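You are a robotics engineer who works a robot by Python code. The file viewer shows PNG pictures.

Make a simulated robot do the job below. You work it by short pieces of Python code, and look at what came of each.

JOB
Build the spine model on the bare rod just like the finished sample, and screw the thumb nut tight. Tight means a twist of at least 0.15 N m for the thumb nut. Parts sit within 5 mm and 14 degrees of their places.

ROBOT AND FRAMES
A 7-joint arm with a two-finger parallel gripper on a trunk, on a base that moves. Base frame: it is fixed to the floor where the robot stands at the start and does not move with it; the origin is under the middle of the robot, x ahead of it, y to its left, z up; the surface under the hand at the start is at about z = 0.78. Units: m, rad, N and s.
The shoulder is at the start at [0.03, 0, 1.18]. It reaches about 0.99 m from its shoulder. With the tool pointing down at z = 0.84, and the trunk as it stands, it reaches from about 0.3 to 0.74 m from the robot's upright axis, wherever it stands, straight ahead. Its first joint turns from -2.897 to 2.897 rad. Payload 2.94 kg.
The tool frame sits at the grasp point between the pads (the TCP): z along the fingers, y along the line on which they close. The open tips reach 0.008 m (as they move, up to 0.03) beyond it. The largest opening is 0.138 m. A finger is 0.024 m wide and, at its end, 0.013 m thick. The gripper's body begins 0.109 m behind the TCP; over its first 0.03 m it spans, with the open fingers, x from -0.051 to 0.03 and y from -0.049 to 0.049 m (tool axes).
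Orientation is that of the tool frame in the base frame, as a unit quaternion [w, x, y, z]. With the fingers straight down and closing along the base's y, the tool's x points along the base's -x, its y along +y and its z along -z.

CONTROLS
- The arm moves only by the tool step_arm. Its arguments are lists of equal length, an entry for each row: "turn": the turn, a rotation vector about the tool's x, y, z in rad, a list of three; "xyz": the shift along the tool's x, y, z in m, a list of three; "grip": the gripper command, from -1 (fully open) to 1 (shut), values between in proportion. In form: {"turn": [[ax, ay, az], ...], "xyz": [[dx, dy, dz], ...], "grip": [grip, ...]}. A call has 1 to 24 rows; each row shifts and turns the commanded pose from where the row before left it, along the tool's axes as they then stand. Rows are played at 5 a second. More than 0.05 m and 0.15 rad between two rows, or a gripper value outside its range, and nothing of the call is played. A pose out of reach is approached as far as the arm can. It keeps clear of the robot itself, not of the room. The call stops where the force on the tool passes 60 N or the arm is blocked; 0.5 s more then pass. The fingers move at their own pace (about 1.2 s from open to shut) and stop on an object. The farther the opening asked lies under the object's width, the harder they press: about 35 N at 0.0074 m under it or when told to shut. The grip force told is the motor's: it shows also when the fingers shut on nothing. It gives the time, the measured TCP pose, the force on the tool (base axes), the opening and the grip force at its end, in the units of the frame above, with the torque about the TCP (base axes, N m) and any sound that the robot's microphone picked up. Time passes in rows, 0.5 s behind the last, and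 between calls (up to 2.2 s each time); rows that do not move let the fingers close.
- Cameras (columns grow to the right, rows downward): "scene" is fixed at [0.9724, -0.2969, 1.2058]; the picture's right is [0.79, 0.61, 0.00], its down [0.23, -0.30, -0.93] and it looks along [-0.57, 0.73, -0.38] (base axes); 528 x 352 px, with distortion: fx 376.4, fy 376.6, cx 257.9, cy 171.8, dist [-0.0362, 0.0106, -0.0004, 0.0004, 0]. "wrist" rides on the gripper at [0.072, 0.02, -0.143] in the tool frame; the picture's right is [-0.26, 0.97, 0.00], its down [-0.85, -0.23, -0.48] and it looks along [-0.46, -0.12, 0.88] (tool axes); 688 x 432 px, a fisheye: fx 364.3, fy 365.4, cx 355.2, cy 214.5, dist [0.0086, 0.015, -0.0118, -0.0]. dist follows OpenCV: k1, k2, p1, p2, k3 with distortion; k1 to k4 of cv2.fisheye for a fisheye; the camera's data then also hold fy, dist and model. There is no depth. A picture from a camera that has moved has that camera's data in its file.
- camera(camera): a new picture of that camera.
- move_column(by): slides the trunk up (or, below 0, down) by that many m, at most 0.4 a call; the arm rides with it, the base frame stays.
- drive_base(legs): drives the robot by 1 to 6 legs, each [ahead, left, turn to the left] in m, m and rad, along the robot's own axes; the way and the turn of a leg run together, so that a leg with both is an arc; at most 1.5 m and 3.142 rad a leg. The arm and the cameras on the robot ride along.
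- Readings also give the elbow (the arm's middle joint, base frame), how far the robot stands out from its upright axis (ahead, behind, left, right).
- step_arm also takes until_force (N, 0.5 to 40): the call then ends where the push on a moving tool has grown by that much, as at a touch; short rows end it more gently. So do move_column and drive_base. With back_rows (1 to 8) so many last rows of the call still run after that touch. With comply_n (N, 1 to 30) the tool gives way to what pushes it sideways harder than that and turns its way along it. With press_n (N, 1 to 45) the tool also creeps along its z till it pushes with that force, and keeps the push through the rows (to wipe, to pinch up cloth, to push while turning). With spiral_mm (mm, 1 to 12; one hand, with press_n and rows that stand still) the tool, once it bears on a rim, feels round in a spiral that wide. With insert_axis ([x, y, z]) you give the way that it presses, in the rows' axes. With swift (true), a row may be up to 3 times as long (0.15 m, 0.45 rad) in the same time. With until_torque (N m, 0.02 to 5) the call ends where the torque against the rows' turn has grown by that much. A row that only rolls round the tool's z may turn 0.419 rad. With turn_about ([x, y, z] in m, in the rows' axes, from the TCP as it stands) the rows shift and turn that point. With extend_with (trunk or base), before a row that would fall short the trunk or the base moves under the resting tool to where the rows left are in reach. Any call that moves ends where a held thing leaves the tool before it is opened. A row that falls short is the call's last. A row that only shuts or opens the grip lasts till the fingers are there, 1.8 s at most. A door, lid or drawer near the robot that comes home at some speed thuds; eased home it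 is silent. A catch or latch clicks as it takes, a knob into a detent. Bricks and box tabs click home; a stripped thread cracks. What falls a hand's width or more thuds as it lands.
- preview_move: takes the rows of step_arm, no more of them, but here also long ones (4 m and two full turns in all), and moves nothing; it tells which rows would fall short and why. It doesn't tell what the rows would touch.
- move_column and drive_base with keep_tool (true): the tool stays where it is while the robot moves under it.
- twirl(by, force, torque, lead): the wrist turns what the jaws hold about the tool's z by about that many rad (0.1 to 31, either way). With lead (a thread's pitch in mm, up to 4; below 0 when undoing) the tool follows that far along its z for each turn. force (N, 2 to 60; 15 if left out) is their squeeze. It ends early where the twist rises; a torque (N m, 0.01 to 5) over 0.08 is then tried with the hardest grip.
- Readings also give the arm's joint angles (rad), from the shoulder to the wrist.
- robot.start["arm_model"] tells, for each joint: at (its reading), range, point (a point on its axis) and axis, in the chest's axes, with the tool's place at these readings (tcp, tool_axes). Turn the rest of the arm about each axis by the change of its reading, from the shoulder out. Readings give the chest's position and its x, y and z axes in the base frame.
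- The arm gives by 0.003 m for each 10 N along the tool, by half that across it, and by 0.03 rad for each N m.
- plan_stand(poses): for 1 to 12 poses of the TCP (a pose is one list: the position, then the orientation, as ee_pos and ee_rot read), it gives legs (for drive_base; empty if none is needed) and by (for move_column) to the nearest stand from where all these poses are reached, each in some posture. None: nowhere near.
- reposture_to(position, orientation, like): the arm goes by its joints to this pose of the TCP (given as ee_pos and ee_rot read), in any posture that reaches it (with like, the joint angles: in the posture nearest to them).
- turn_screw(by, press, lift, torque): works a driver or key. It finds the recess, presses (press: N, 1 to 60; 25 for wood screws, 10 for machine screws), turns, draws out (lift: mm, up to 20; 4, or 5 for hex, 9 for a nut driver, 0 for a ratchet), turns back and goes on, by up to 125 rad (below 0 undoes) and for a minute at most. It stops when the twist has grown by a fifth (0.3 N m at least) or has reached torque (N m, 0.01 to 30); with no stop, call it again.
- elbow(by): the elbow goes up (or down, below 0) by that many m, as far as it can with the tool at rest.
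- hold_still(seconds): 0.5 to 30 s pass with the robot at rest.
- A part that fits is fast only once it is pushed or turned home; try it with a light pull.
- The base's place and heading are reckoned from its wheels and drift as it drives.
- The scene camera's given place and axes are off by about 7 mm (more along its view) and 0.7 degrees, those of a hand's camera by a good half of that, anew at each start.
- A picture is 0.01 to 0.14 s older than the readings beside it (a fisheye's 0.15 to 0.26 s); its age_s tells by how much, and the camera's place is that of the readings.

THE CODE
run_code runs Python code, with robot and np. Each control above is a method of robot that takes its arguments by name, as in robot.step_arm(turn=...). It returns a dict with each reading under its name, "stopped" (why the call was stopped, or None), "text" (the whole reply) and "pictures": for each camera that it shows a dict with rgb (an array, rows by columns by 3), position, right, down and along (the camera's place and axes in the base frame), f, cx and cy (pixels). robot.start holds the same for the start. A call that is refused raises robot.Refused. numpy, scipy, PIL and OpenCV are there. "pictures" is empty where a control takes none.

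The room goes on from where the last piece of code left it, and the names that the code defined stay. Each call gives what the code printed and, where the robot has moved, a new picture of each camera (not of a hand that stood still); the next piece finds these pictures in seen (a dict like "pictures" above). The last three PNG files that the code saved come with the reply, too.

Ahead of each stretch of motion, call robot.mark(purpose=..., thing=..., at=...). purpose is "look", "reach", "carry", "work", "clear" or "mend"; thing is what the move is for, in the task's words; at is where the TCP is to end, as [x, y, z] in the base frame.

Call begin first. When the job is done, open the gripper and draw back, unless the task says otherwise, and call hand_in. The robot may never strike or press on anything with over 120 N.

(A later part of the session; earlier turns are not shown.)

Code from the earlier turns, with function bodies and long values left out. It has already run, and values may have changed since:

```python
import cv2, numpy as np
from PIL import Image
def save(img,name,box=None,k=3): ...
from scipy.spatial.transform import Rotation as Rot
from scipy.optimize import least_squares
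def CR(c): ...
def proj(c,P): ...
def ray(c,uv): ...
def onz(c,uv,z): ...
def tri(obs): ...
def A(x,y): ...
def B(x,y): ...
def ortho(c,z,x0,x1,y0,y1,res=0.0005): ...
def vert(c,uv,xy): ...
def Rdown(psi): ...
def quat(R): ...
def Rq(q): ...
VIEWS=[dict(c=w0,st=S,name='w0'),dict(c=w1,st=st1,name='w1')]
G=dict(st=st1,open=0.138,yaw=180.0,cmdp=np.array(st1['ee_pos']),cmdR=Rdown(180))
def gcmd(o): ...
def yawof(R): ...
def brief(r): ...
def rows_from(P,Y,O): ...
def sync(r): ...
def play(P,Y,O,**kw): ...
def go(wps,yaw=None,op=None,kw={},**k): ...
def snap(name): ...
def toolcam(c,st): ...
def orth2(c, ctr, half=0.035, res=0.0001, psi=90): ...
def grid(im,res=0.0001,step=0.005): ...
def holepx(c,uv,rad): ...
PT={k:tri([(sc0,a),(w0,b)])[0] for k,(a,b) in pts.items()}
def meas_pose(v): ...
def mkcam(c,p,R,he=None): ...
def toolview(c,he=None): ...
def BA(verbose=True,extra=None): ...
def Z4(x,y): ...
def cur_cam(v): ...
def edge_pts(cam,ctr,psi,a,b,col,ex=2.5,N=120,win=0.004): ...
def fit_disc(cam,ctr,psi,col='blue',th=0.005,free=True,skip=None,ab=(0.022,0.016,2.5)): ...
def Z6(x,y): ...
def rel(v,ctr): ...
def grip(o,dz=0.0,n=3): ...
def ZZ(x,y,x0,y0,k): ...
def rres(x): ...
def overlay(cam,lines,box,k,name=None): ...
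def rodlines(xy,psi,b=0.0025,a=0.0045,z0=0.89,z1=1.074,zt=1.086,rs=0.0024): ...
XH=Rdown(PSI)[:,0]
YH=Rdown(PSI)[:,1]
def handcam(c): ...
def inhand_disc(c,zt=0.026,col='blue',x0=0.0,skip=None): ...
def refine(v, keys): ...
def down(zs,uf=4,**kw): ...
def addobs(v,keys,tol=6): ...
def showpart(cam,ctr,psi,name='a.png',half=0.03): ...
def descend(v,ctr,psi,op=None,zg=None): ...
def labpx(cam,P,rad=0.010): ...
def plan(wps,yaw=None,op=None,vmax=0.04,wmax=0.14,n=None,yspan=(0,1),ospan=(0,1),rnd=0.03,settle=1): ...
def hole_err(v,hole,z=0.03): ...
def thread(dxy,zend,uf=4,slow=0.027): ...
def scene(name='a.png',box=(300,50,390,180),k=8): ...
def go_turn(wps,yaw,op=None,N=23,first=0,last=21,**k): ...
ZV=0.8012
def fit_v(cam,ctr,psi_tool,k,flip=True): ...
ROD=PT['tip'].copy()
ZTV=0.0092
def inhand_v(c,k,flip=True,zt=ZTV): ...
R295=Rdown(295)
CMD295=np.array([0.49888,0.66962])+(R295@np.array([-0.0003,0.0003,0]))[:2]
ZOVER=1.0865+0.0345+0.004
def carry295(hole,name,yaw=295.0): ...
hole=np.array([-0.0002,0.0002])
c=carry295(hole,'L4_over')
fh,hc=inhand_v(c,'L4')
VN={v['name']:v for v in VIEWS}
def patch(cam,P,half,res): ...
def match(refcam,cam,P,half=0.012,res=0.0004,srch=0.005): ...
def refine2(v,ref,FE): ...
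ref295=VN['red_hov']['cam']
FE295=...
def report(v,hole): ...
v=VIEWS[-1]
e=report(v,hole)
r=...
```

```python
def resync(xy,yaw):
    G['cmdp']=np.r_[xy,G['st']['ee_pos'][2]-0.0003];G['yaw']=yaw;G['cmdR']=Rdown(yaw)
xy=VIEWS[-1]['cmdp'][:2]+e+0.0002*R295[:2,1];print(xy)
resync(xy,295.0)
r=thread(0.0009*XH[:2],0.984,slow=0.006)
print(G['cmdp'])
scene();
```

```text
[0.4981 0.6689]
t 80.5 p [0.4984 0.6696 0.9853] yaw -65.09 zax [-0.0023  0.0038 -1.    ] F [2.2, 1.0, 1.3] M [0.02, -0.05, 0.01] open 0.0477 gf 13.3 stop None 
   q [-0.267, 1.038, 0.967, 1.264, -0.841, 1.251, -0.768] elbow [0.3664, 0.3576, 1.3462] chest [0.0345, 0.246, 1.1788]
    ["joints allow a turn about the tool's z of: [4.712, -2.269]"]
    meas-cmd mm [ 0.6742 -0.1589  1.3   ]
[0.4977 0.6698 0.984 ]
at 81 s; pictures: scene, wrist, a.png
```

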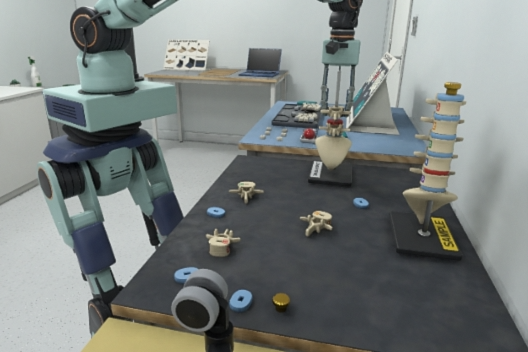

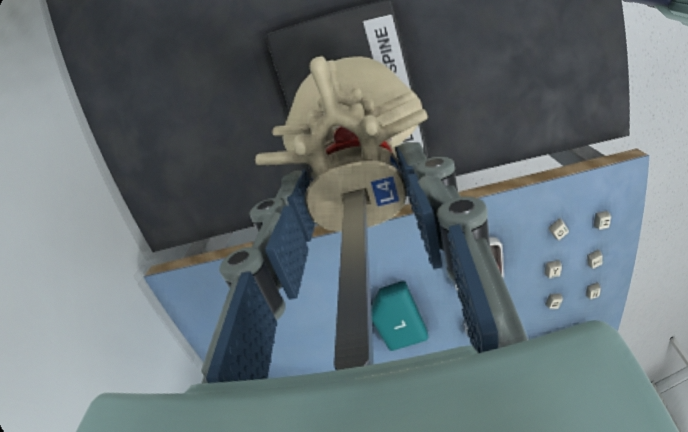

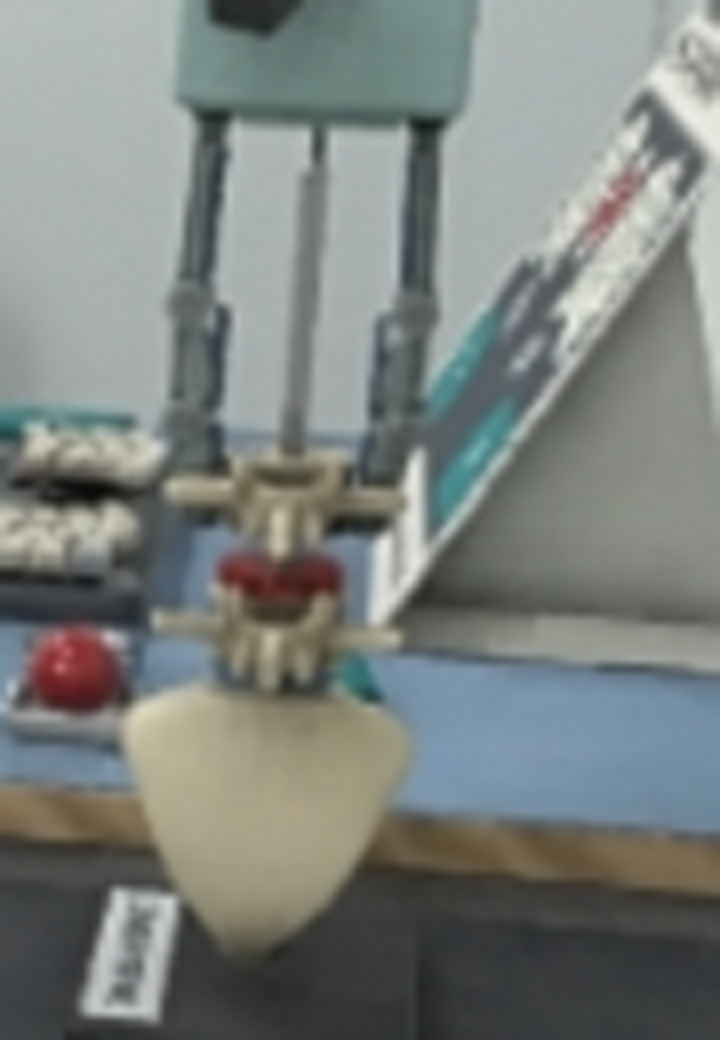

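```python
snap('L4_down')
robot.mark(purpose='clear',thing='vertebra L4',at=[0.498,0.670,0.985])
r=grip(0.060,0,2);snap('L4_rel');scene('b.png')
CMD295=np.array([0.4986,0.6700])
ZD=0.7845
def to_disc(k,yaw,thing,lift=0.035):
    p0=G['cmdp'].copy();q=PT[k];robot.mark(purpose='reach',thing=thing,at=[float(q[0]),float(q[1]),0.81])
    a=p0-0.045*XH+[0,0,lift];b=p0-0.12*XH+[0,0,lift-0.003]+0.25*((q-p0)@YH)*YH*min(1,0.2/np.linalg.norm((q-p0)[:2]))
    r=go([a,b,np.r_[q[:2]-[0.0005,0.0005],0.91],np.r_[q[:2]-[0.0005,0.0005],0.838]],yaw=yaw,op=0.060,yspan=(0.18,0.88),ospan=(0,0.3),vmax=0.042,rnd=0.04)
    c=snap(k+'_hi');v=VIEWS[-1];cam=cur_cam(v)
    f=fit_disc(cam,[q[0],q[1],ZD],yaw,th=0.0);print(f,rel(v,f[0]));showpart(cam,f[0],f[1]);return v,f
v,f=to_disc('dB',225,'second blue disc')
```

```text
t 81.3 p [0.4983 0.6695 0.9855] yaw -65.09 zax [-0.0023  0.0038 -1.    ] F [-0.3, 0.6, 0.0] M [0.0, -0.02, 0.01] open 0.0596 gf 0.1 stop None 
   q [-0.267, 1.038, 0.967, 1.264, -0.84, 1.251, -0.768] elbow [0.3664, 0.3576, 1.3462] chest [0.0342, 0.2459, 1.1788]
    ['mean force: [0.8, 0.4, 0.11]', "joints allow a turn about the tool's z of: [4.712, -2.269]"]
    meas-cmd mm [ 0.5742 -0.2589  1.5   ]
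t 84.7 p [0.6576 0.5285 0.8384] yaw -135.23 zax [-0.0037 -0.0015 -1.    ] F [0.3, 0.4, 0.0] M [0.01, -0.03, -0.01] open 0.0596 gf 0.0 stop None 
   q [-0.159, 1.306, 0.67, 0.949, -0.738, 1.094, -0.019] elbow [0.4109, 0.3218, 1.2519] chest [0.0335, 0.246, 1.1799]
    ["joints allow a turn about the tool's z of: [3.491, -3.142]"]
    meas-cmd mm [1.1692 0.1702 0.4   ]
(array([0.6559, 0.5286, 0.7845]), np.float64(226.35775246423518), array([0.0217, 0.0167, 2.4361]), np.float64(0.08400854120700767), 120) [0.001  0.0008 0.0533]
at 85 s; pictures: scene, wrist, b.png, a.png
```

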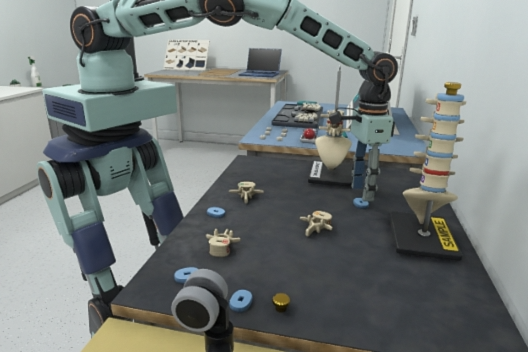

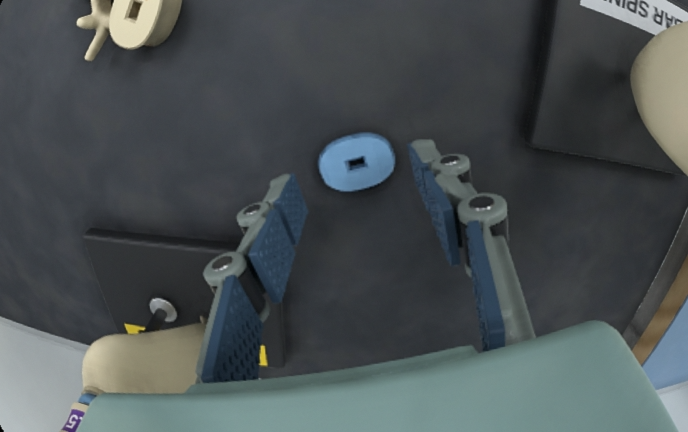

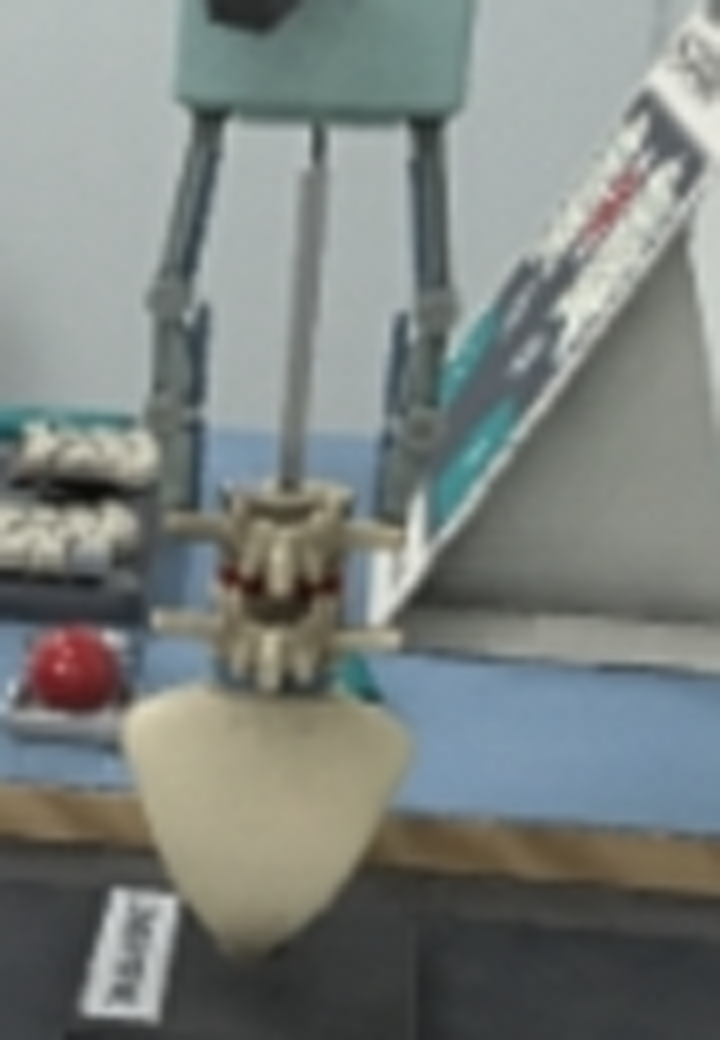

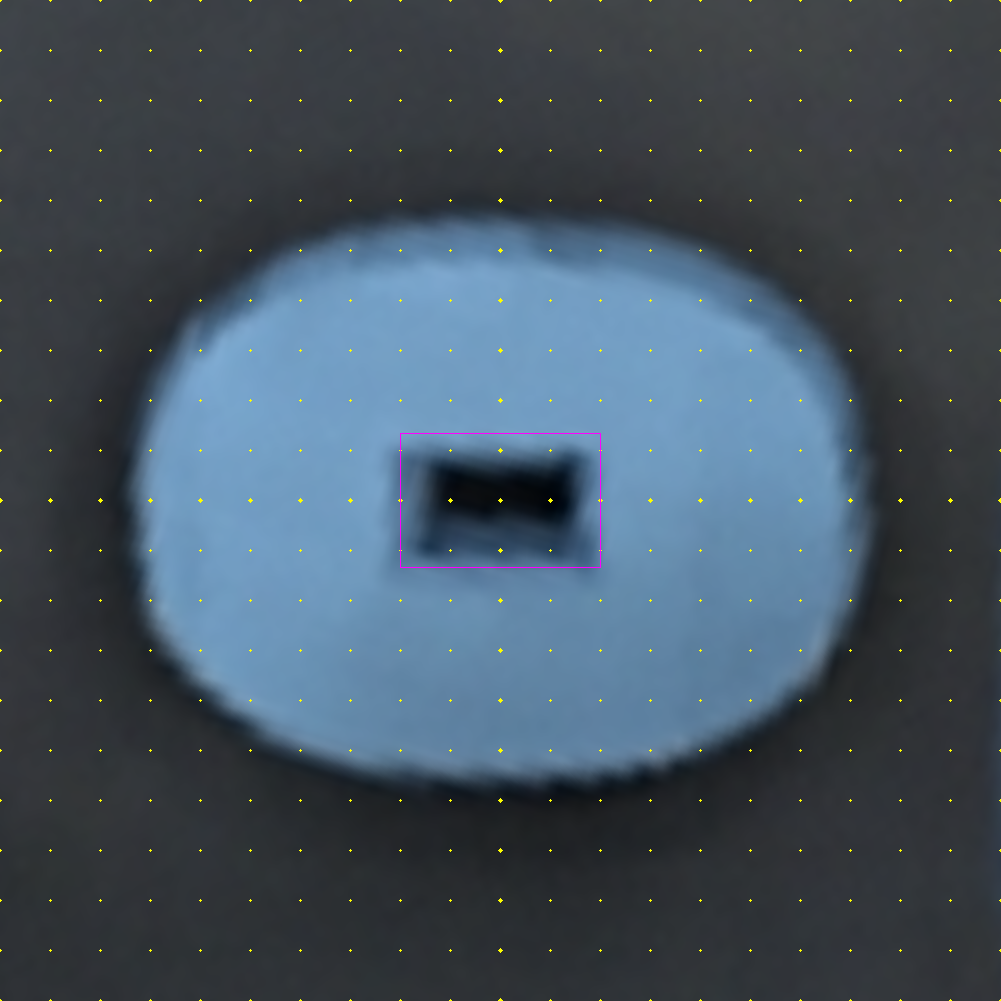

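```python
def pick_disc(v,f,name,dx=-0.001,dy=-0.0003,dyaw=-1.3):
    R=Rdown(f[1]);r=descend(v,f[0]+dx*R[:,0]+dy*R[:,1],f[1]+dyaw)
    c=snap(name+'_at');fh,hc=inhand_disc(c,0.0258);print(fh)
    assert np.hypot(*fh[0][:2])<0.003 and abs(fh[1]-90)<4
    r=grip(0.040,0,3);c=snap(name+'_grip');fh,hc=inhand_disc(c,0.0258);print(fh)
    assert 0.041<r['opening']<0.047
    return showpart(hc,[0,0,-0.0258],90,None)
im=pick_disc(v,f,'dB')
robot.mark(purpose='carry',thing='second blue disc',at=[0.499,0.671,1.0])
c=carry295(np.zeros(2),'dB_over');v=VIEWS[-1]
Image.fromarray(np.hstack([im[200:800,100:900],showpart(handcam(c),[0,0,-0.0258],90,None)[200:800,100:900]])).save('a.png')
refine2(v,ref295,FE295);e=report(v,np.zeros(2))
VN={v['name']:v for v in VIEWS}
for n,h in (('red_down',(-0.0003,0.0003)),('L4_down',(-0.0002,0.0002))):
    refine2(VN[n],ref295,FE295);report(VN[n],np.array(h))
```

```text
t 85.8 p [0.6556 0.5299 0.8117] yaw -134.97 zax [-0.0045  0.0003 -1.    ] F [-1.1, -0.1, 0.4] M [-0.01, -0.02, 0.0] open 0.0596 gf 0.2 stop None 
   q [-0.169, 1.351, 0.653, 0.929, -0.744, 1.063, -0.023] elbow [0.4121, 0.3293, 1.2314] chest [0.0335, 0.246, 1.1799]
    ["joints allow a turn about the tool's z of: [3.491, -3.142]"]
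    meas-cmd mm [-0.2169  1.177   1.0732]
(array([-0.0002,  0.0004, -0.0258]), np.float64(91.26589829991373), array([0.0217, 0.0166, 2.4144]), np.float64(0.05987286016274556), 86)
t 87.2 p [0.6555 0.53   0.8116] yaw -135.23 zax [-0.0037 -0.0015 -1.    ] F [-0.2, 0.3, -0.1] M [-0.01, 0.01, 0.0] open 0.0449 gf 16.7 stop None 
   q [-0.169, 1.351, 0.653, 0.929, -0.744, 1.063, -0.023] elbow [0.4121, 0.3293, 1.2314] chest [0.0335, 0.246, 1.1799]
    ['mean force: [-0.02, -0.24, 0.15]', "joints allow a turn about the tool's z of: [3.491, -3.142]"]
    meas-cmd mm [-0.3169  1.277   0.9732]
(array([ 0.0005,  0.0005, -0.0258]), np.float64(91.36271786144562), array([0.022 , 0.0166, 2.3516]), np.float64(0.06973069347858096), 86)
t 90.6 p [0.5002 0.6698 1.1247] yaw -65.19 zax [ 0.0011  0.0017 -1.    ] F [-0.2, 1.0, -0.8] M [-0.02, 0.02, 0.01] open 0.0449 gf 16.5 stop None 
   q [-0.3, 0.895, 1.021, 1.059, -0.728, 1.52, -0.862] elbow [0.3339, 0.3619, 1.3923] chest [0.0338, 0.2454, 1.1776]
    ["joints allow a turn about the tool's z of: [4.189, -2.269]"]
    meas-cmd mm [ 1.6 -0.2 -0.3]
dB_over n 14 d [-1.7 -0.4  0.2 -1.8 -2.2 -0.9] rms 0.15
   err tool mm -0.67 -0.49 pose-cmd [ 0.3838 -0.2237  0.5491] yaw -65.27
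red_down n 11 d [-0.1 -0.5 -1.2 -0.2 -2.5 -2.7] rms 0.23
   err tool mm -0.38 -0.24 pose-cmd [ 0.5933  0.3082 -0.5686] yaw -65.58
L4_down n 11 d [ 0.3 -0.6 -1.2  0.1 -1.6 -2.5] rms 0.23
   err tool mm -0.26 -0.41 pose-cmd [ 1.509   0.249  -0.3226] yaw -65.19
at 91 s; pictures: scene, wrist, a.png
```

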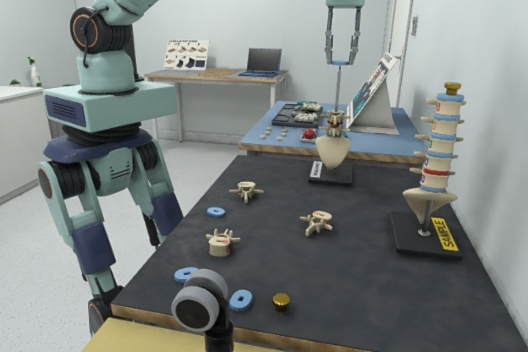

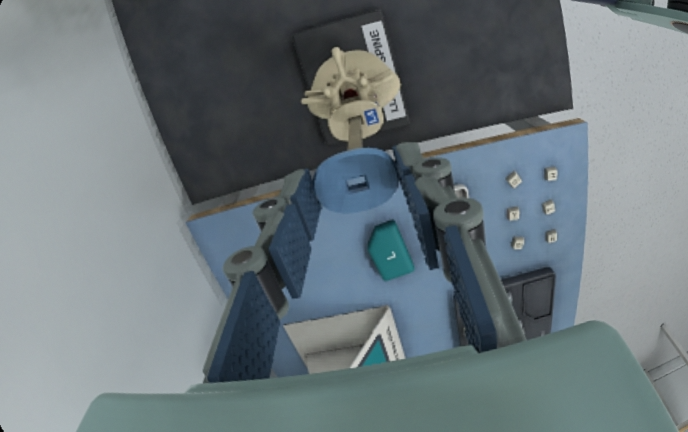

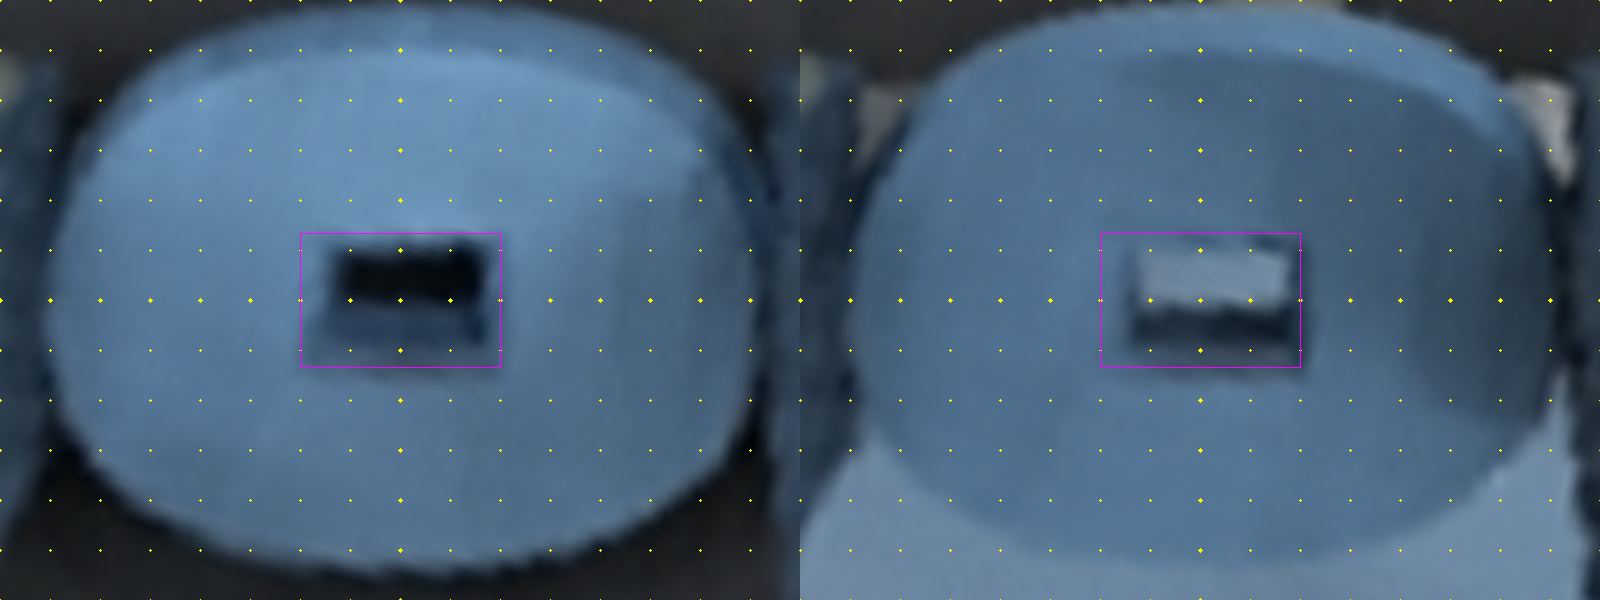

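```python
def seat(dxy,zexp,uf=5,slow=0.024):
    xy=G['cmdp'][:2]+np.array(dxy)[:2];z0=G['cmdp'][2];yaw=G['yaw'];za=zexp+0.005;zs=[];z=z0
    while z-0.003>za and z0-z<slow: z-=0.003;zs.append(z)
    n=int(np.clip(np.ceil((z-za)/0.005),1,24-len(zs)-6));zs+=list(np.linspace(z,za,n+1)[1:])+list(za-0.0017*np.arange(1,7))
    P=np.array([np.r_[xy,z] for z in zs]);r=play(P,np.full(len(P),yaw),np.full(len(P),G['open']),until_force=uf)
    if r['stopped']: resync(xy,yaw)
    print('cmd',G['cmdp']);return r
r=seat(R295@np.array([-0.0003,-0.0003,0]),1.001)
scene();
```

```text
t 97.5 p [0.5    0.6711 0.9988] yaw -65.25 zax [ 0.0011  0.0017 -1.    ] F [0.6, 0.3, 3.0] M [-0.04, 0.04, -0.01] open 0.0449 gf 16.8 stop None 
   q [-0.278, 1.012, 0.949, 1.246, -0.805, 1.265, -0.785] elbow [0.3595, 0.3592, 1.3518] chest [0.0333, 0.2451, 1.1777]
    ["joints allow a turn about the tool's z of: [4.712, -2.269]"]
    meas-cmd mm [1.2549 0.7013 3.    ]
cmd [0.4987 0.6704 0.9958]
at 98 s; pictures: scene, wrist, a.png
```

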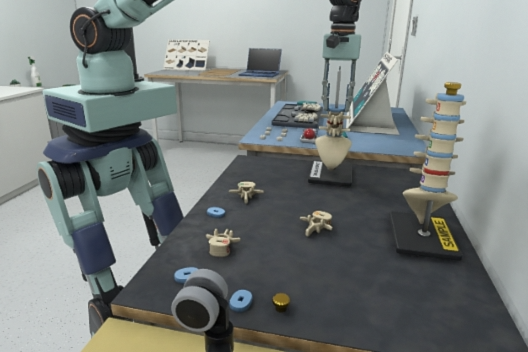

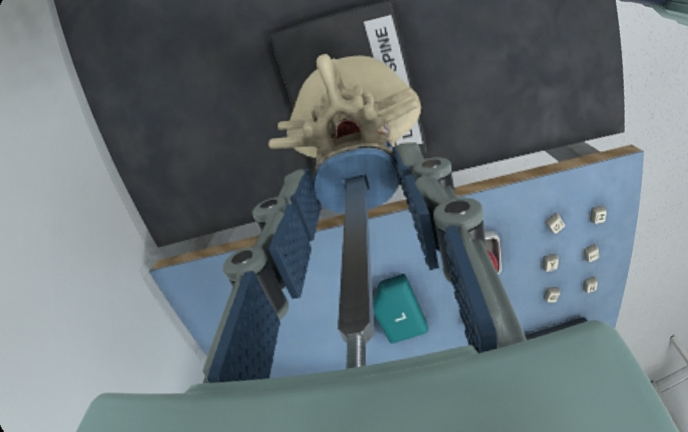

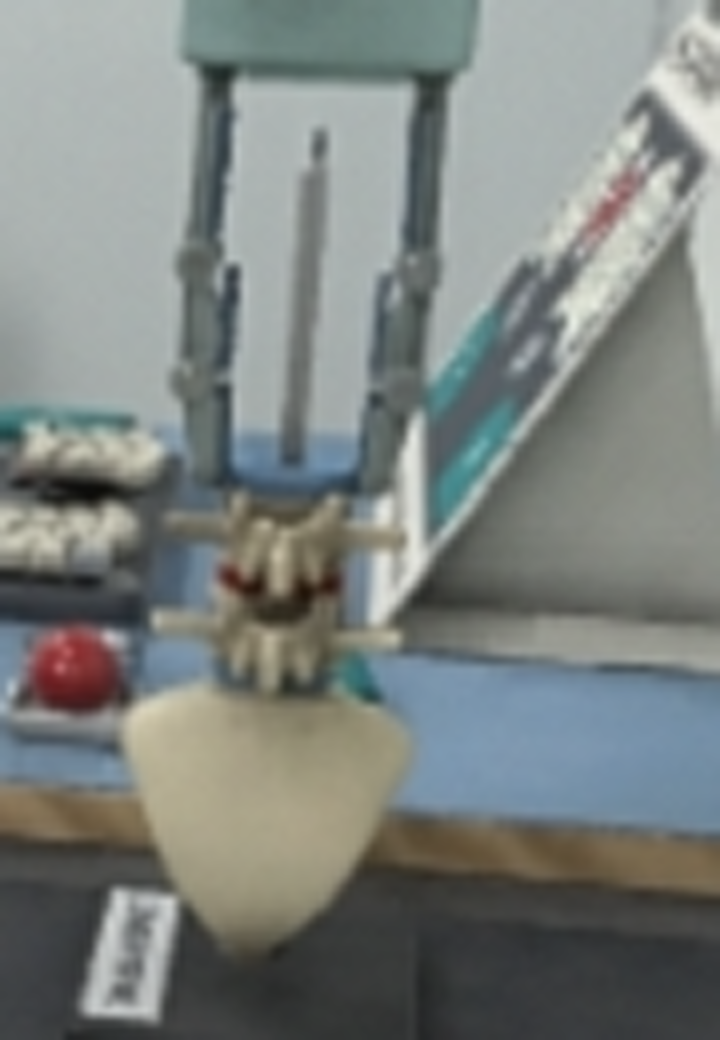

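```python
def release(thing,dz=0.002):
    robot.mark(purpose='clear',thing=thing,at=[float(x) for x in G['cmdp']]);return grip(0.060,dz,2)
release('second blue disc',0.003)
def to_vert(k,yaw,flip=True,op=0.064):
    p0=G['cmdp'].copy();q=PT[k];robot.mark(purpose='reach',thing='vertebra '+k,at=[float(q[0]),float(q[1]),0.81])
    a=p0-0.03*XH+[0,0,0.035];b=p0-0.12*XH+[0,0,0.025]+0.25*((q-p0)@YH)*YH*min(1,0.2/np.linalg.norm((q-p0)[:2]))
    r=go([a,b,np.r_[q[:2]-[0.0005,0.0005],0.92],np.r_[q[:2]-[0.0005,0.0005],0.853]],yaw=yaw,op=op,yspan=(0.2,0.88),ospan=(0,0.3),vmax=0.042,rnd=0.04)
    c=snap(k+'_hi');v=VIEWS[-1];cam=cur_cam(v)
    f=fit_v(cam,[q[0],q[1],ZV],yaw,k,flip);print(f,rel(v,f[0]));showpart(cam,f[0],f[1]);return v,f
v,f=to_vert('L3',308)
```

```text
t 98.2 p [0.5    0.6711 0.9999] yaw -65.25 zax [ 0.0011  0.0017 -1.    ] F [-0.3, 0.1, -1.1] M [0.04, 0.02, -0.03] open 0.06 gf 0.1 stop None 
   q [-0.278, 1.009, 0.949, 1.248, -0.803, 1.267, -0.785] elbow [0.3579, 0.3606, 1.3546] chest [0.0336, 0.2454, 1.1776]
    ["joints allow a turn about the tool's z of: [4.712, -2.269]"]
    meas-cmd mm [1.2549 0.7013 1.1   ]
t 101.1 p [0.3943 0.4044 0.8532] yaw -52.46 zax [-0.0009 -0.0018 -1.    ] F [0.6, -1.0, -0.9] M [-0.01, -0.02, 0.0] open 0.0637 gf 0.1 stop None 
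   q [0.262, 0.834, 0.81, 2.238, -1.192, 0.616, -0.757] elbow [0.3437, 0.1969, 1.4055] chest [0.0333, 0.2456, 1.18]
    ["joints allow a turn about the tool's z of: [5.934, -2.269]"]
    meas-cmd mm [0.926  1.1669 0.2   ]
(array([0.3947, 0.402 , 0.8012]), np.float64(308.7745609218065), array([0.0221, 0.0162, 2.4289]), np.float64(0.11787595075424291), 83) [0.0018 0.0011 0.0521]
at 101 s; pictures: scene, wrist, a.png
```

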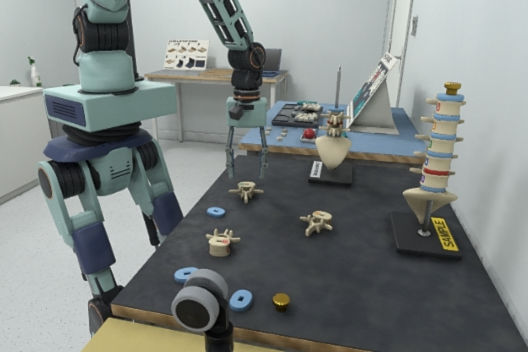

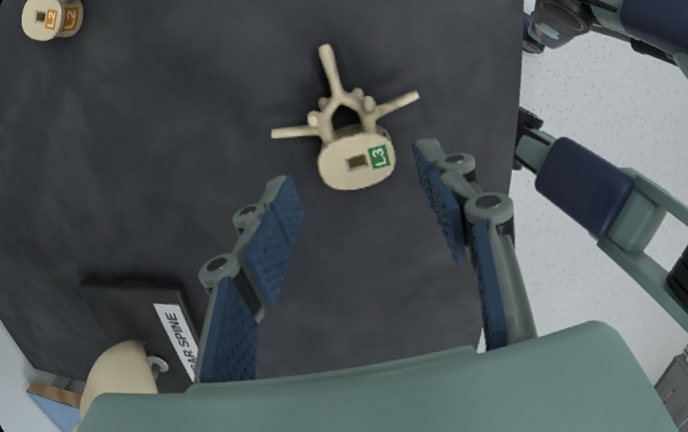

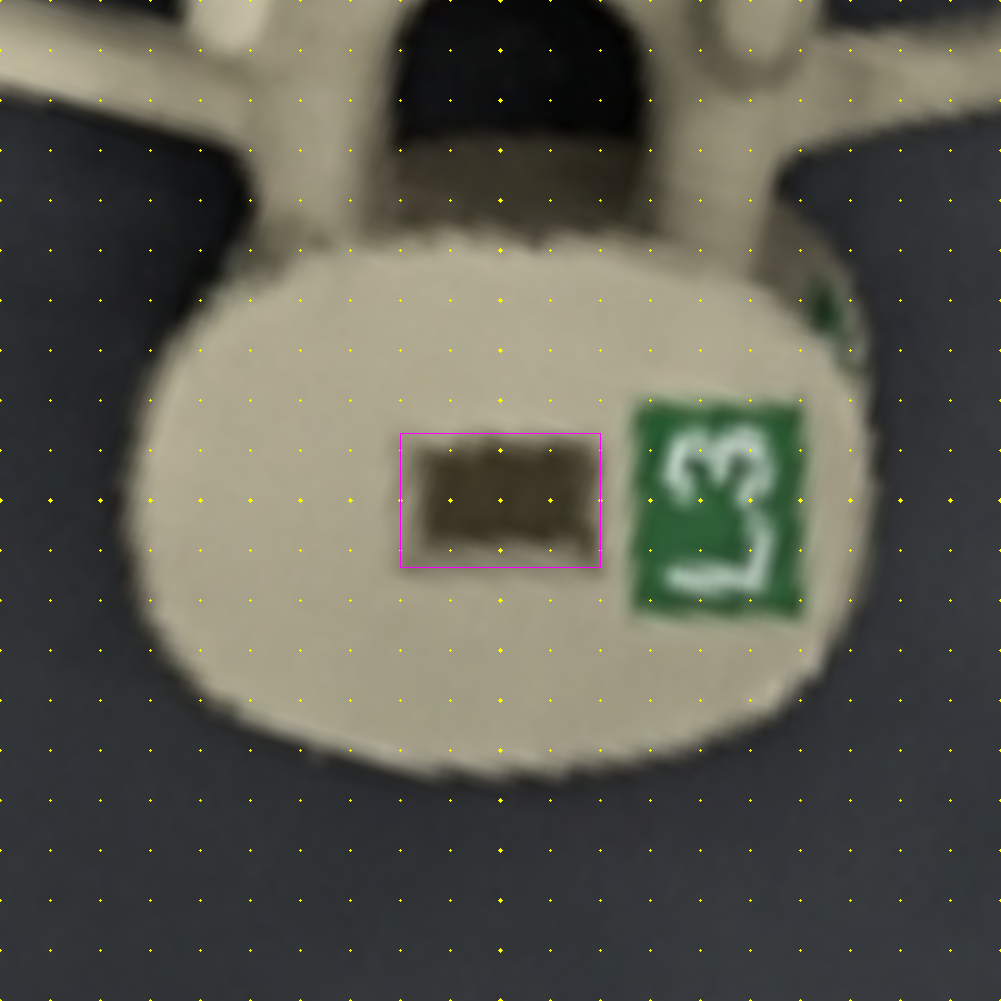

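```python
def pick_vert(v,f,k,o,flip=True,dx=-0.0005,dyaw=-0.8):
    R=Rdown(f[1]);r=descend(v,f[0]+dx*R[:,0],f[1]+dyaw)
    c=snap(k+'_at');fh,hc=inhand_v(c,k,flip);print(fh)
    assert np.hypot(*fh[0][:2])<0.003 and abs(fh[1]-90)<4
    r=grip(o,0,3);c=snap(k+'_grip');fh,hc=inhand_v(c,k,flip);print(fh,'tcp z',meas_pose(VIEWS[-1])[0][2])
    assert o+0.001<r['opening']<o+0.008
    return showpart(hc,[0,0,-ZTV],90,None),fh
im,fh=pick_vert(v,f,'L3',0.0408)
robot.mark(purpose='carry',thing='vertebra L3',at=[0.499,0.671,1.008])
hole=np.array([fh[0][1],fh[0][0]])
c=carry295(hole,'L3_over');v=VIEWS[-1]
Image.fromarray(np.hstack([im[200:800,100:900],showpart(handcam(c),[0,0,-ZTV],90,None)[200:800,100:900]])).save('a.png')
refine2(v,ref295,FE295);e=report(v,np.zeros(2))
```

```text
t 102.5 p [0.3947 0.4028 0.8109] yaw -51.95 zax [-0.0027 -0.0009 -1.    ] F [0.3, -0.2, 0.4] M [-0.01, -0.04, 0.0] open 0.0637 gf 0.1 stop None 
   q [0.19, 0.923, 0.705, 2.215, -1.342, 0.56, -0.649] elbow [0.3635, 0.2098, 1.3779] chest [0.0341, 0.2452, 1.1796]
    ["joints allow a turn about the tool's z of: [5.934, -2.269]"]
    meas-cmd mm [1.4865 1.3365 0.788 ]
(array([-0.0007, -0.0002, -0.0092]), np.float64(90.25363685086168), array([0.0219, 0.0161, 2.4167]), np.float64(0.07909622439777887), 83)
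t 103.7 p [0.3948 0.4028 0.811 ] yaw -51.95 zax [-0.0027 -0.0009 -1.    ] F [0.3, -0.9, -0.6] M [-0.05, 0.03, -0.02] open 0.045 gf 13.6 stop None 
   q [0.19, 0.923, 0.705, 2.213, -1.34, 0.56, -0.649] elbow [0.3635, 0.2098, 1.3779] chest [0.034, 0.2452, 1.1796]
    ['mean force: [0.12, 0.04, 0.05]', "joints allow a turn about the tool's z of: [5.934, -2.269]"]
    meas-cmd mm [1.5865 1.3365 0.888 ]
(array([ 0.0001, -0.0012, -0.0092]), np.float64(89.54927119417118), array([0.0216, 0.0156, 2.4715]), np.float64(0.07560720243826519), 82) tcp z 0.8111569031769555
t 107.0 p [0.4997 0.6695 1.1266] yaw -65.09 zax [-0.0055 -0.0012 -1.    ] F [-0.3, -0.1, 0.5] M [0.05, -0.02, -0.03] open 0.045 gf 13.4 stop None 
   q [-0.298, 0.904, 1.031, 1.054, -0.737, 1.527, -0.862] elbow [0.334, 0.3592, 1.3896] chest [0.034, 0.2458, 1.1788]
    ["joints allow a turn about the tool's z of: [4.189, -2.269]"]
    meas-cmd mm [0.4901 0.5098 1.6   ]
L3_over n 13 d [-0.  -0.   0.9 -1.   0.3 -3. ] rms 0.11
   err tool mm -1.34 0.68 pose-cmd [1.3386 0.7462 1.7941] yaw -65.26
at 107 s; pictures: scene, wrist, a.png
```

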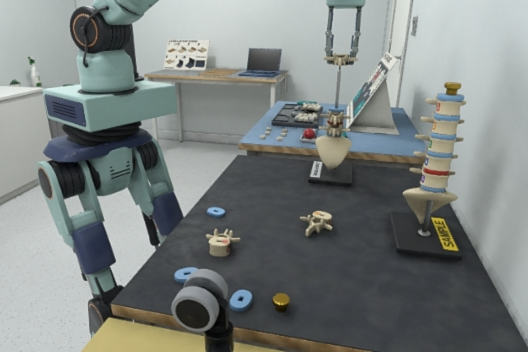

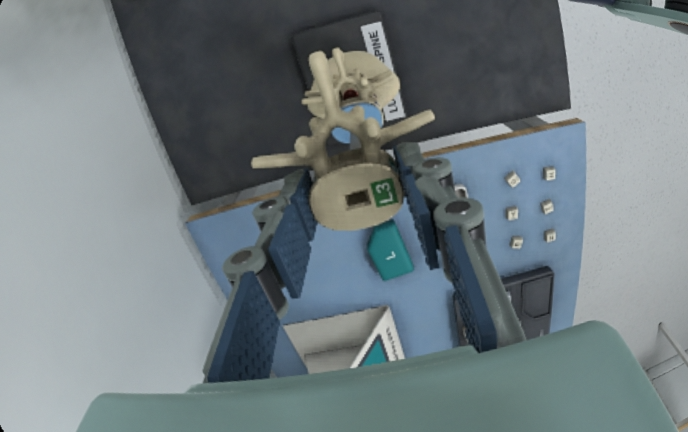

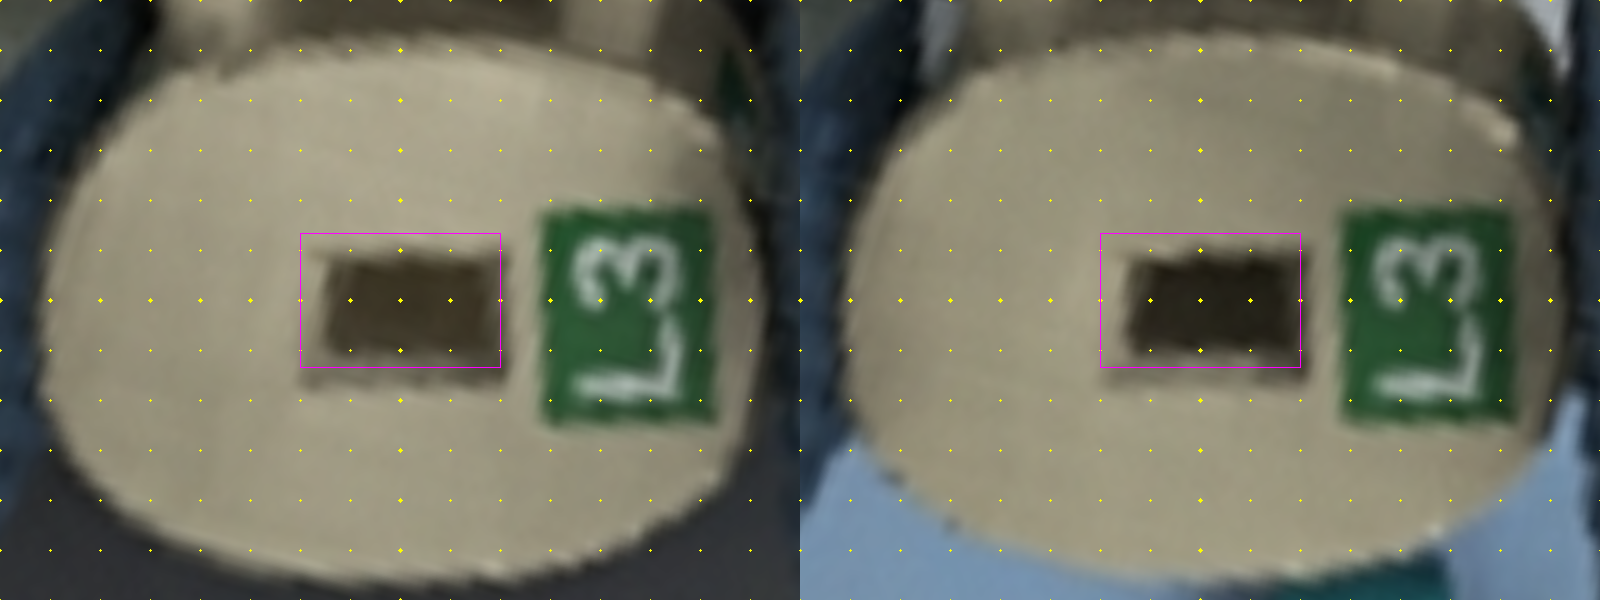

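```python
r=seat(R295@np.array([-0.0004,0.0002,0]),1.0065)
scene();
```

```text
t 114.0 p [0.5002 0.6695 1.0077] yaw -65.19 zax [-0.0034  0.0022 -1.    ] F [1.3, -0.1, 1.5] M [0.02, 0.0, 0.01] open 0.045 gf 13.6 stop stopped in row 24: the force on the tool changed by as much as was asked; the commanded pose now lies on the row's line, as far along as the tool got 
   q [-0.274, 1.007, 0.962, 1.237, -0.803, 1.286, -0.791] elbow [0.3575, 0.3577, 1.3555] chest [0.0339, 0.246, 1.1784]
    ["joints allow a turn about the tool's z of: [4.712, -2.269]", "stopped in row 24: the force on the tool changed by as much as was asked; the commanded pose now lies on the row's line, as far along as the tool got"]
    meas-cmd mm [0. 0. 0.]
cmd [0.4989 0.6693 1.0074]
at 114 s; pictures: scene, wrist, a.png
```

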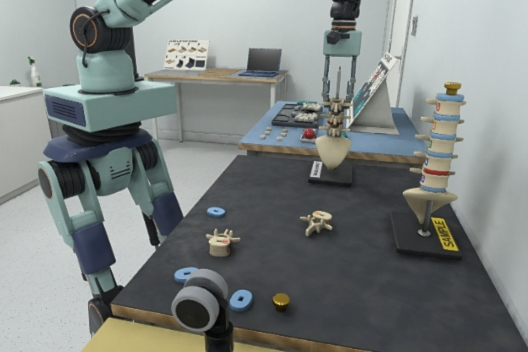

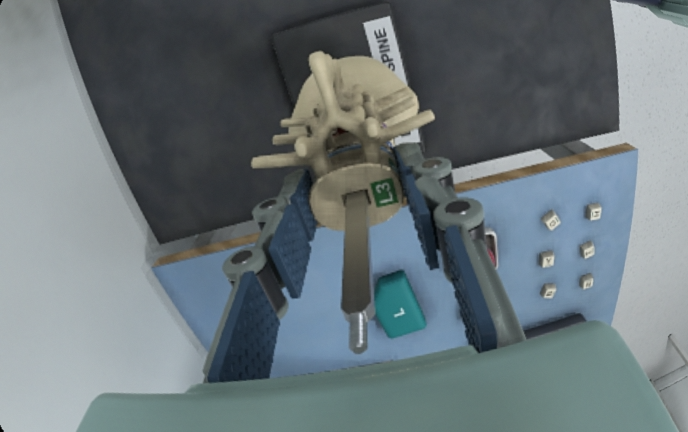

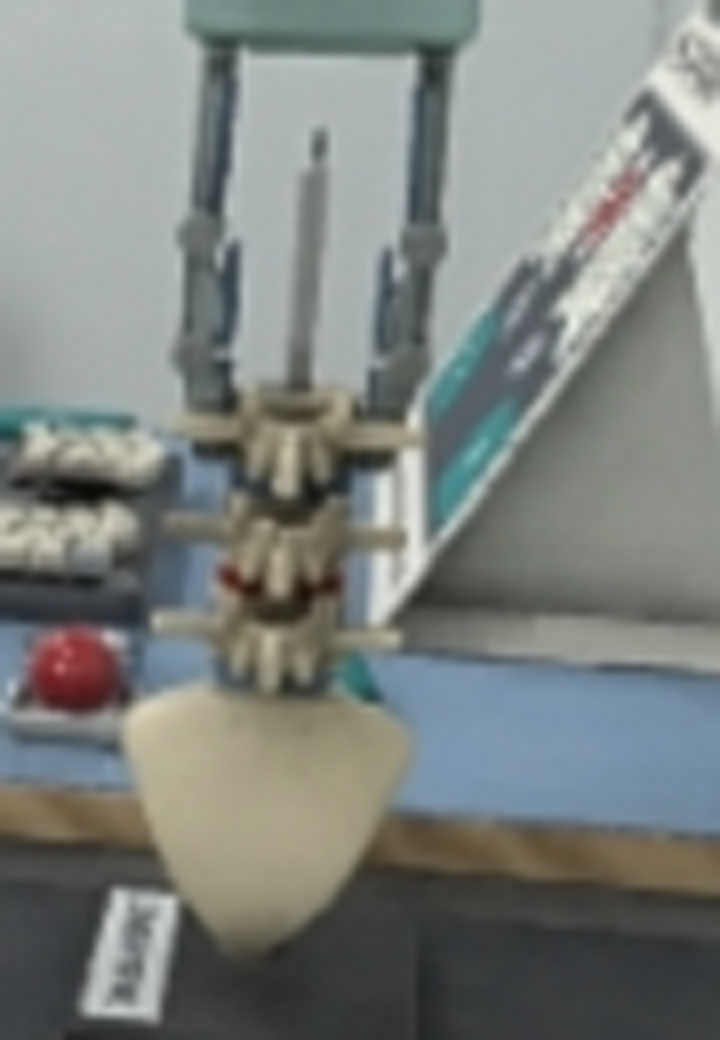

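```python
CMD295=np.array([0.4983,0.6703])
release('vertebra L3',0.001)
def to_disc(k,yaw,thing,up=0.0,lift=0.035,turn=None):
    p0=G['cmdp'].copy();q=PT[k];robot.mark(purpose='reach',thing=thing,at=[float(q[0]),float(q[1]),0.81])
    a=p0+[0,0,up] if up else p0-0.045*XH+[0,0,lift]
    b=p0-0.12*XH+[0,0,max(up,lift)-0.003]+0.25*((q-p0)@YH)*YH*min(1,0.2/np.linalg.norm((q-p0)[:2]))
    r=go([a,b,np.r_[q[:2]-[0.0005,0.0005],0.91],np.r_[q[:2]-[0.0005,0.0005],0.838]],yaw=yaw,op=0.060,yspan=(0.2,0.88),ospan=(0,0.3),vmax=0.045,rnd=0.04)
    c=snap(k+'_hi');v=VIEWS[-1];cam=cur_cam(v)
    f=fit_disc(cam,[q[0],q[1],ZD],yaw,th=0.0);print(f,rel(v,f[0]));showpart(cam,f[0],f[1]);return v,f
v,f=to_disc('dC',275,'third blue disc',up=0.05)
```

```text
t 114.8 p [0.5002 0.6695 1.0076] yaw -65.19 zax [-0.0034  0.0022 -1.    ] F [1.3, -0.8, -0.2] M [0.0, -0.02, 0.01] open 0.0602 gf 0.0 stop None 
   q [-0.274, 1.007, 0.962, 1.237, -0.803, 1.286, -0.791] elbow [0.3575, 0.3577, 1.3555] chest [0.034, 0.246, 1.1784]
    ["joints allow a turn about the tool's z of: [4.712, -2.269]"]
    meas-cmd mm [ 1.3404  0.2318 -0.8   ]
t 118.2 p [0.4119 0.27   0.8385] yaw -85.22 zax [-0.0042 -0.0016 -1.    ] F [0.0, -0.1, 0.2] M [0.02, 0.0, 0.04] open 0.0602 gf 0.0 stop None 
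   q [0.492, 0.77, 0.62, 2.286, -1.162, 0.457, -0.55] elbow [0.3103, 0.135, 1.4151] chest [0.0326, 0.2451, 1.1783]
    ["joints allow a turn about the tool's z of: [5.76, -2.618]"]
    meas-cmd mm [-0.2248  1.3856  0.5   ]
(array([0.4126, 0.2692, 0.7845]), np.float64(276.07723618712623), array([0.0217, 0.0167, 2.4073]), np.float64(0.14363361356523782), 120) [ 0.0011 -0.0009  0.0529]
at 118 s; pictures: scene, wrist, a.png
```

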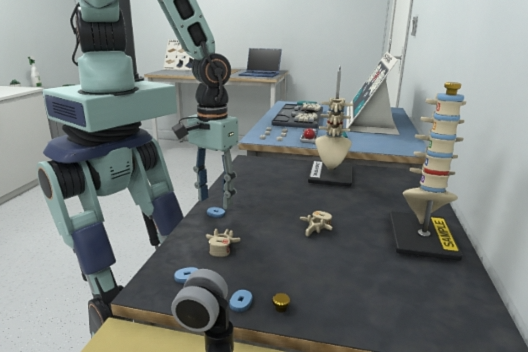

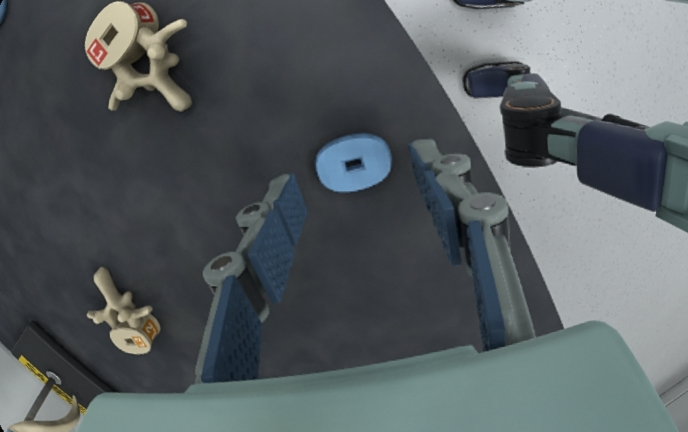

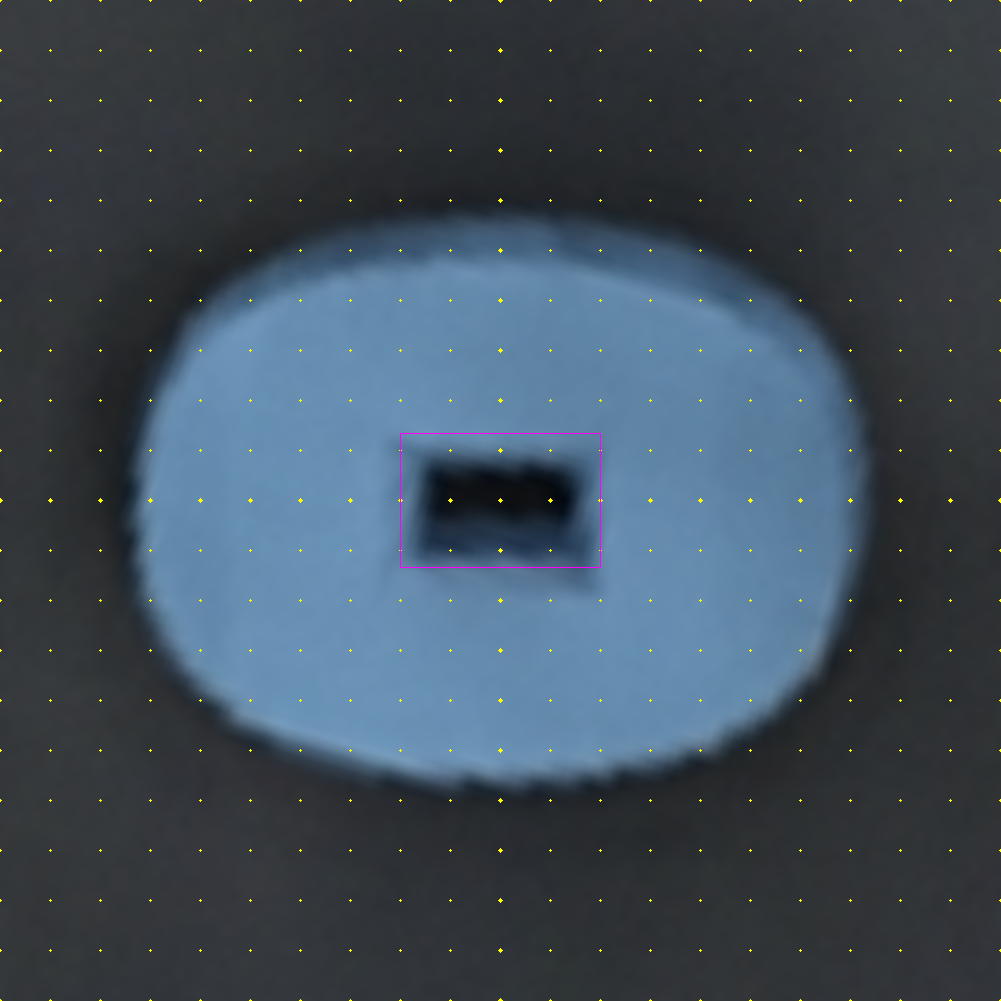

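```python
im=pick_disc(v,f,'dC');print('tcp z',meas_pose(VIEWS[-1])[0][2])
robot.mark(purpose='carry',thing='third blue disc',at=[0.499,0.671,1.034])
c=carry295(np.array([-0.0005,0.0003]),'dC_over');v=VIEWS[-1]
Image.fromarray(np.hstack([im[200:800,100:900],showpart(handcam(c),[0,0,-0.0258],90,None)[200:800,100:900]])).save('a.png')
refine2(v,ref295,FE295);e=report(v,np.zeros(2));print(G['cmdp'])
```

```text
t 119.2 p [0.4135 0.2704 0.8104] yaw -85.22 zax [-0.0057 -0.0002 -1.    ] F [0.3, -0.3, -0.4] M [0.0, -0.02, -0.02] open 0.0602 gf 0.0 stop None 
   q [0.419, 0.829, 0.532, 2.262, -1.26, 0.405, -0.459] elbow [0.3305, 0.145, 1.3975] chest [0.0327, 0.2451, 1.1783]
    ["joints allow a turn about the tool's z of: [5.76, -2.618]"]
    meas-cmd mm [ 0.4415  1.8983 -0.6337]
(array([ 0.0008,  0.0016, -0.0258]), np.float64(91.14799202817488), array([0.0216, 0.0165, 2.3663]), np.float64(0.09305032838441687), 86)
t 120.4 p [0.4138 0.2704 0.8106] yaw -85.22 zax [-0.0042 -0.0016 -1.    ] F [0.1, 0.8, -0.1] M [0.01, 0.02, 0.0] open 0.045 gf 17.0 stop None 
   q [0.419, 0.829, 0.532, 2.26, -1.258, 0.405, -0.459] elbow [0.3305, 0.145, 1.3975] chest [0.0327, 0.2451, 1.1783]
    ['mean force: [0.03, -0.02, -0.02]', "joints allow a turn about the tool's z of: [5.76, -2.618]"]
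    meas-cmd mm [ 0.7415  1.8983 -0.4337]
(array([ 0.0004,  0.0015, -0.0258]), np.float64(91.18293623052207), array([0.0216, 0.0166, 2.4061]), np.float64(0.0714698510149064), 86)
tcp z 0.8100262425330031
t 124.1 p [0.5    0.6717 1.1254] yaw -65.25 zax [ 0.0011  0.0017 -1.    ] F [-0.2, 0.2, 0.3] M [-0.04, -0.02, 0.01] open 0.045 gf 16.8 stop None 
   q [-0.305, 0.895, 1.014, 1.059, -0.724, 1.515, -0.86] elbow [0.333, 0.3628, 1.3911] chest [0.0327, 0.2451, 1.1788]
    ["joints allow a turn about the tool's z of: [4.189, -2.269]"]
    meas-cmd mm [1.2168 1.7264 0.4   ]
dC_over n 14 d [-0.7 -0.1 -1.  -2.7 -2.9 -1.7] rms 0.13
   err tool mm 0.30 0.56 pose-cmd [ 0.7089  1.1527 -1.1749] yaw -65.41
[0.4988 0.67   1.125 ]
at 124 s; pictures: scene, wrist, a.png
```

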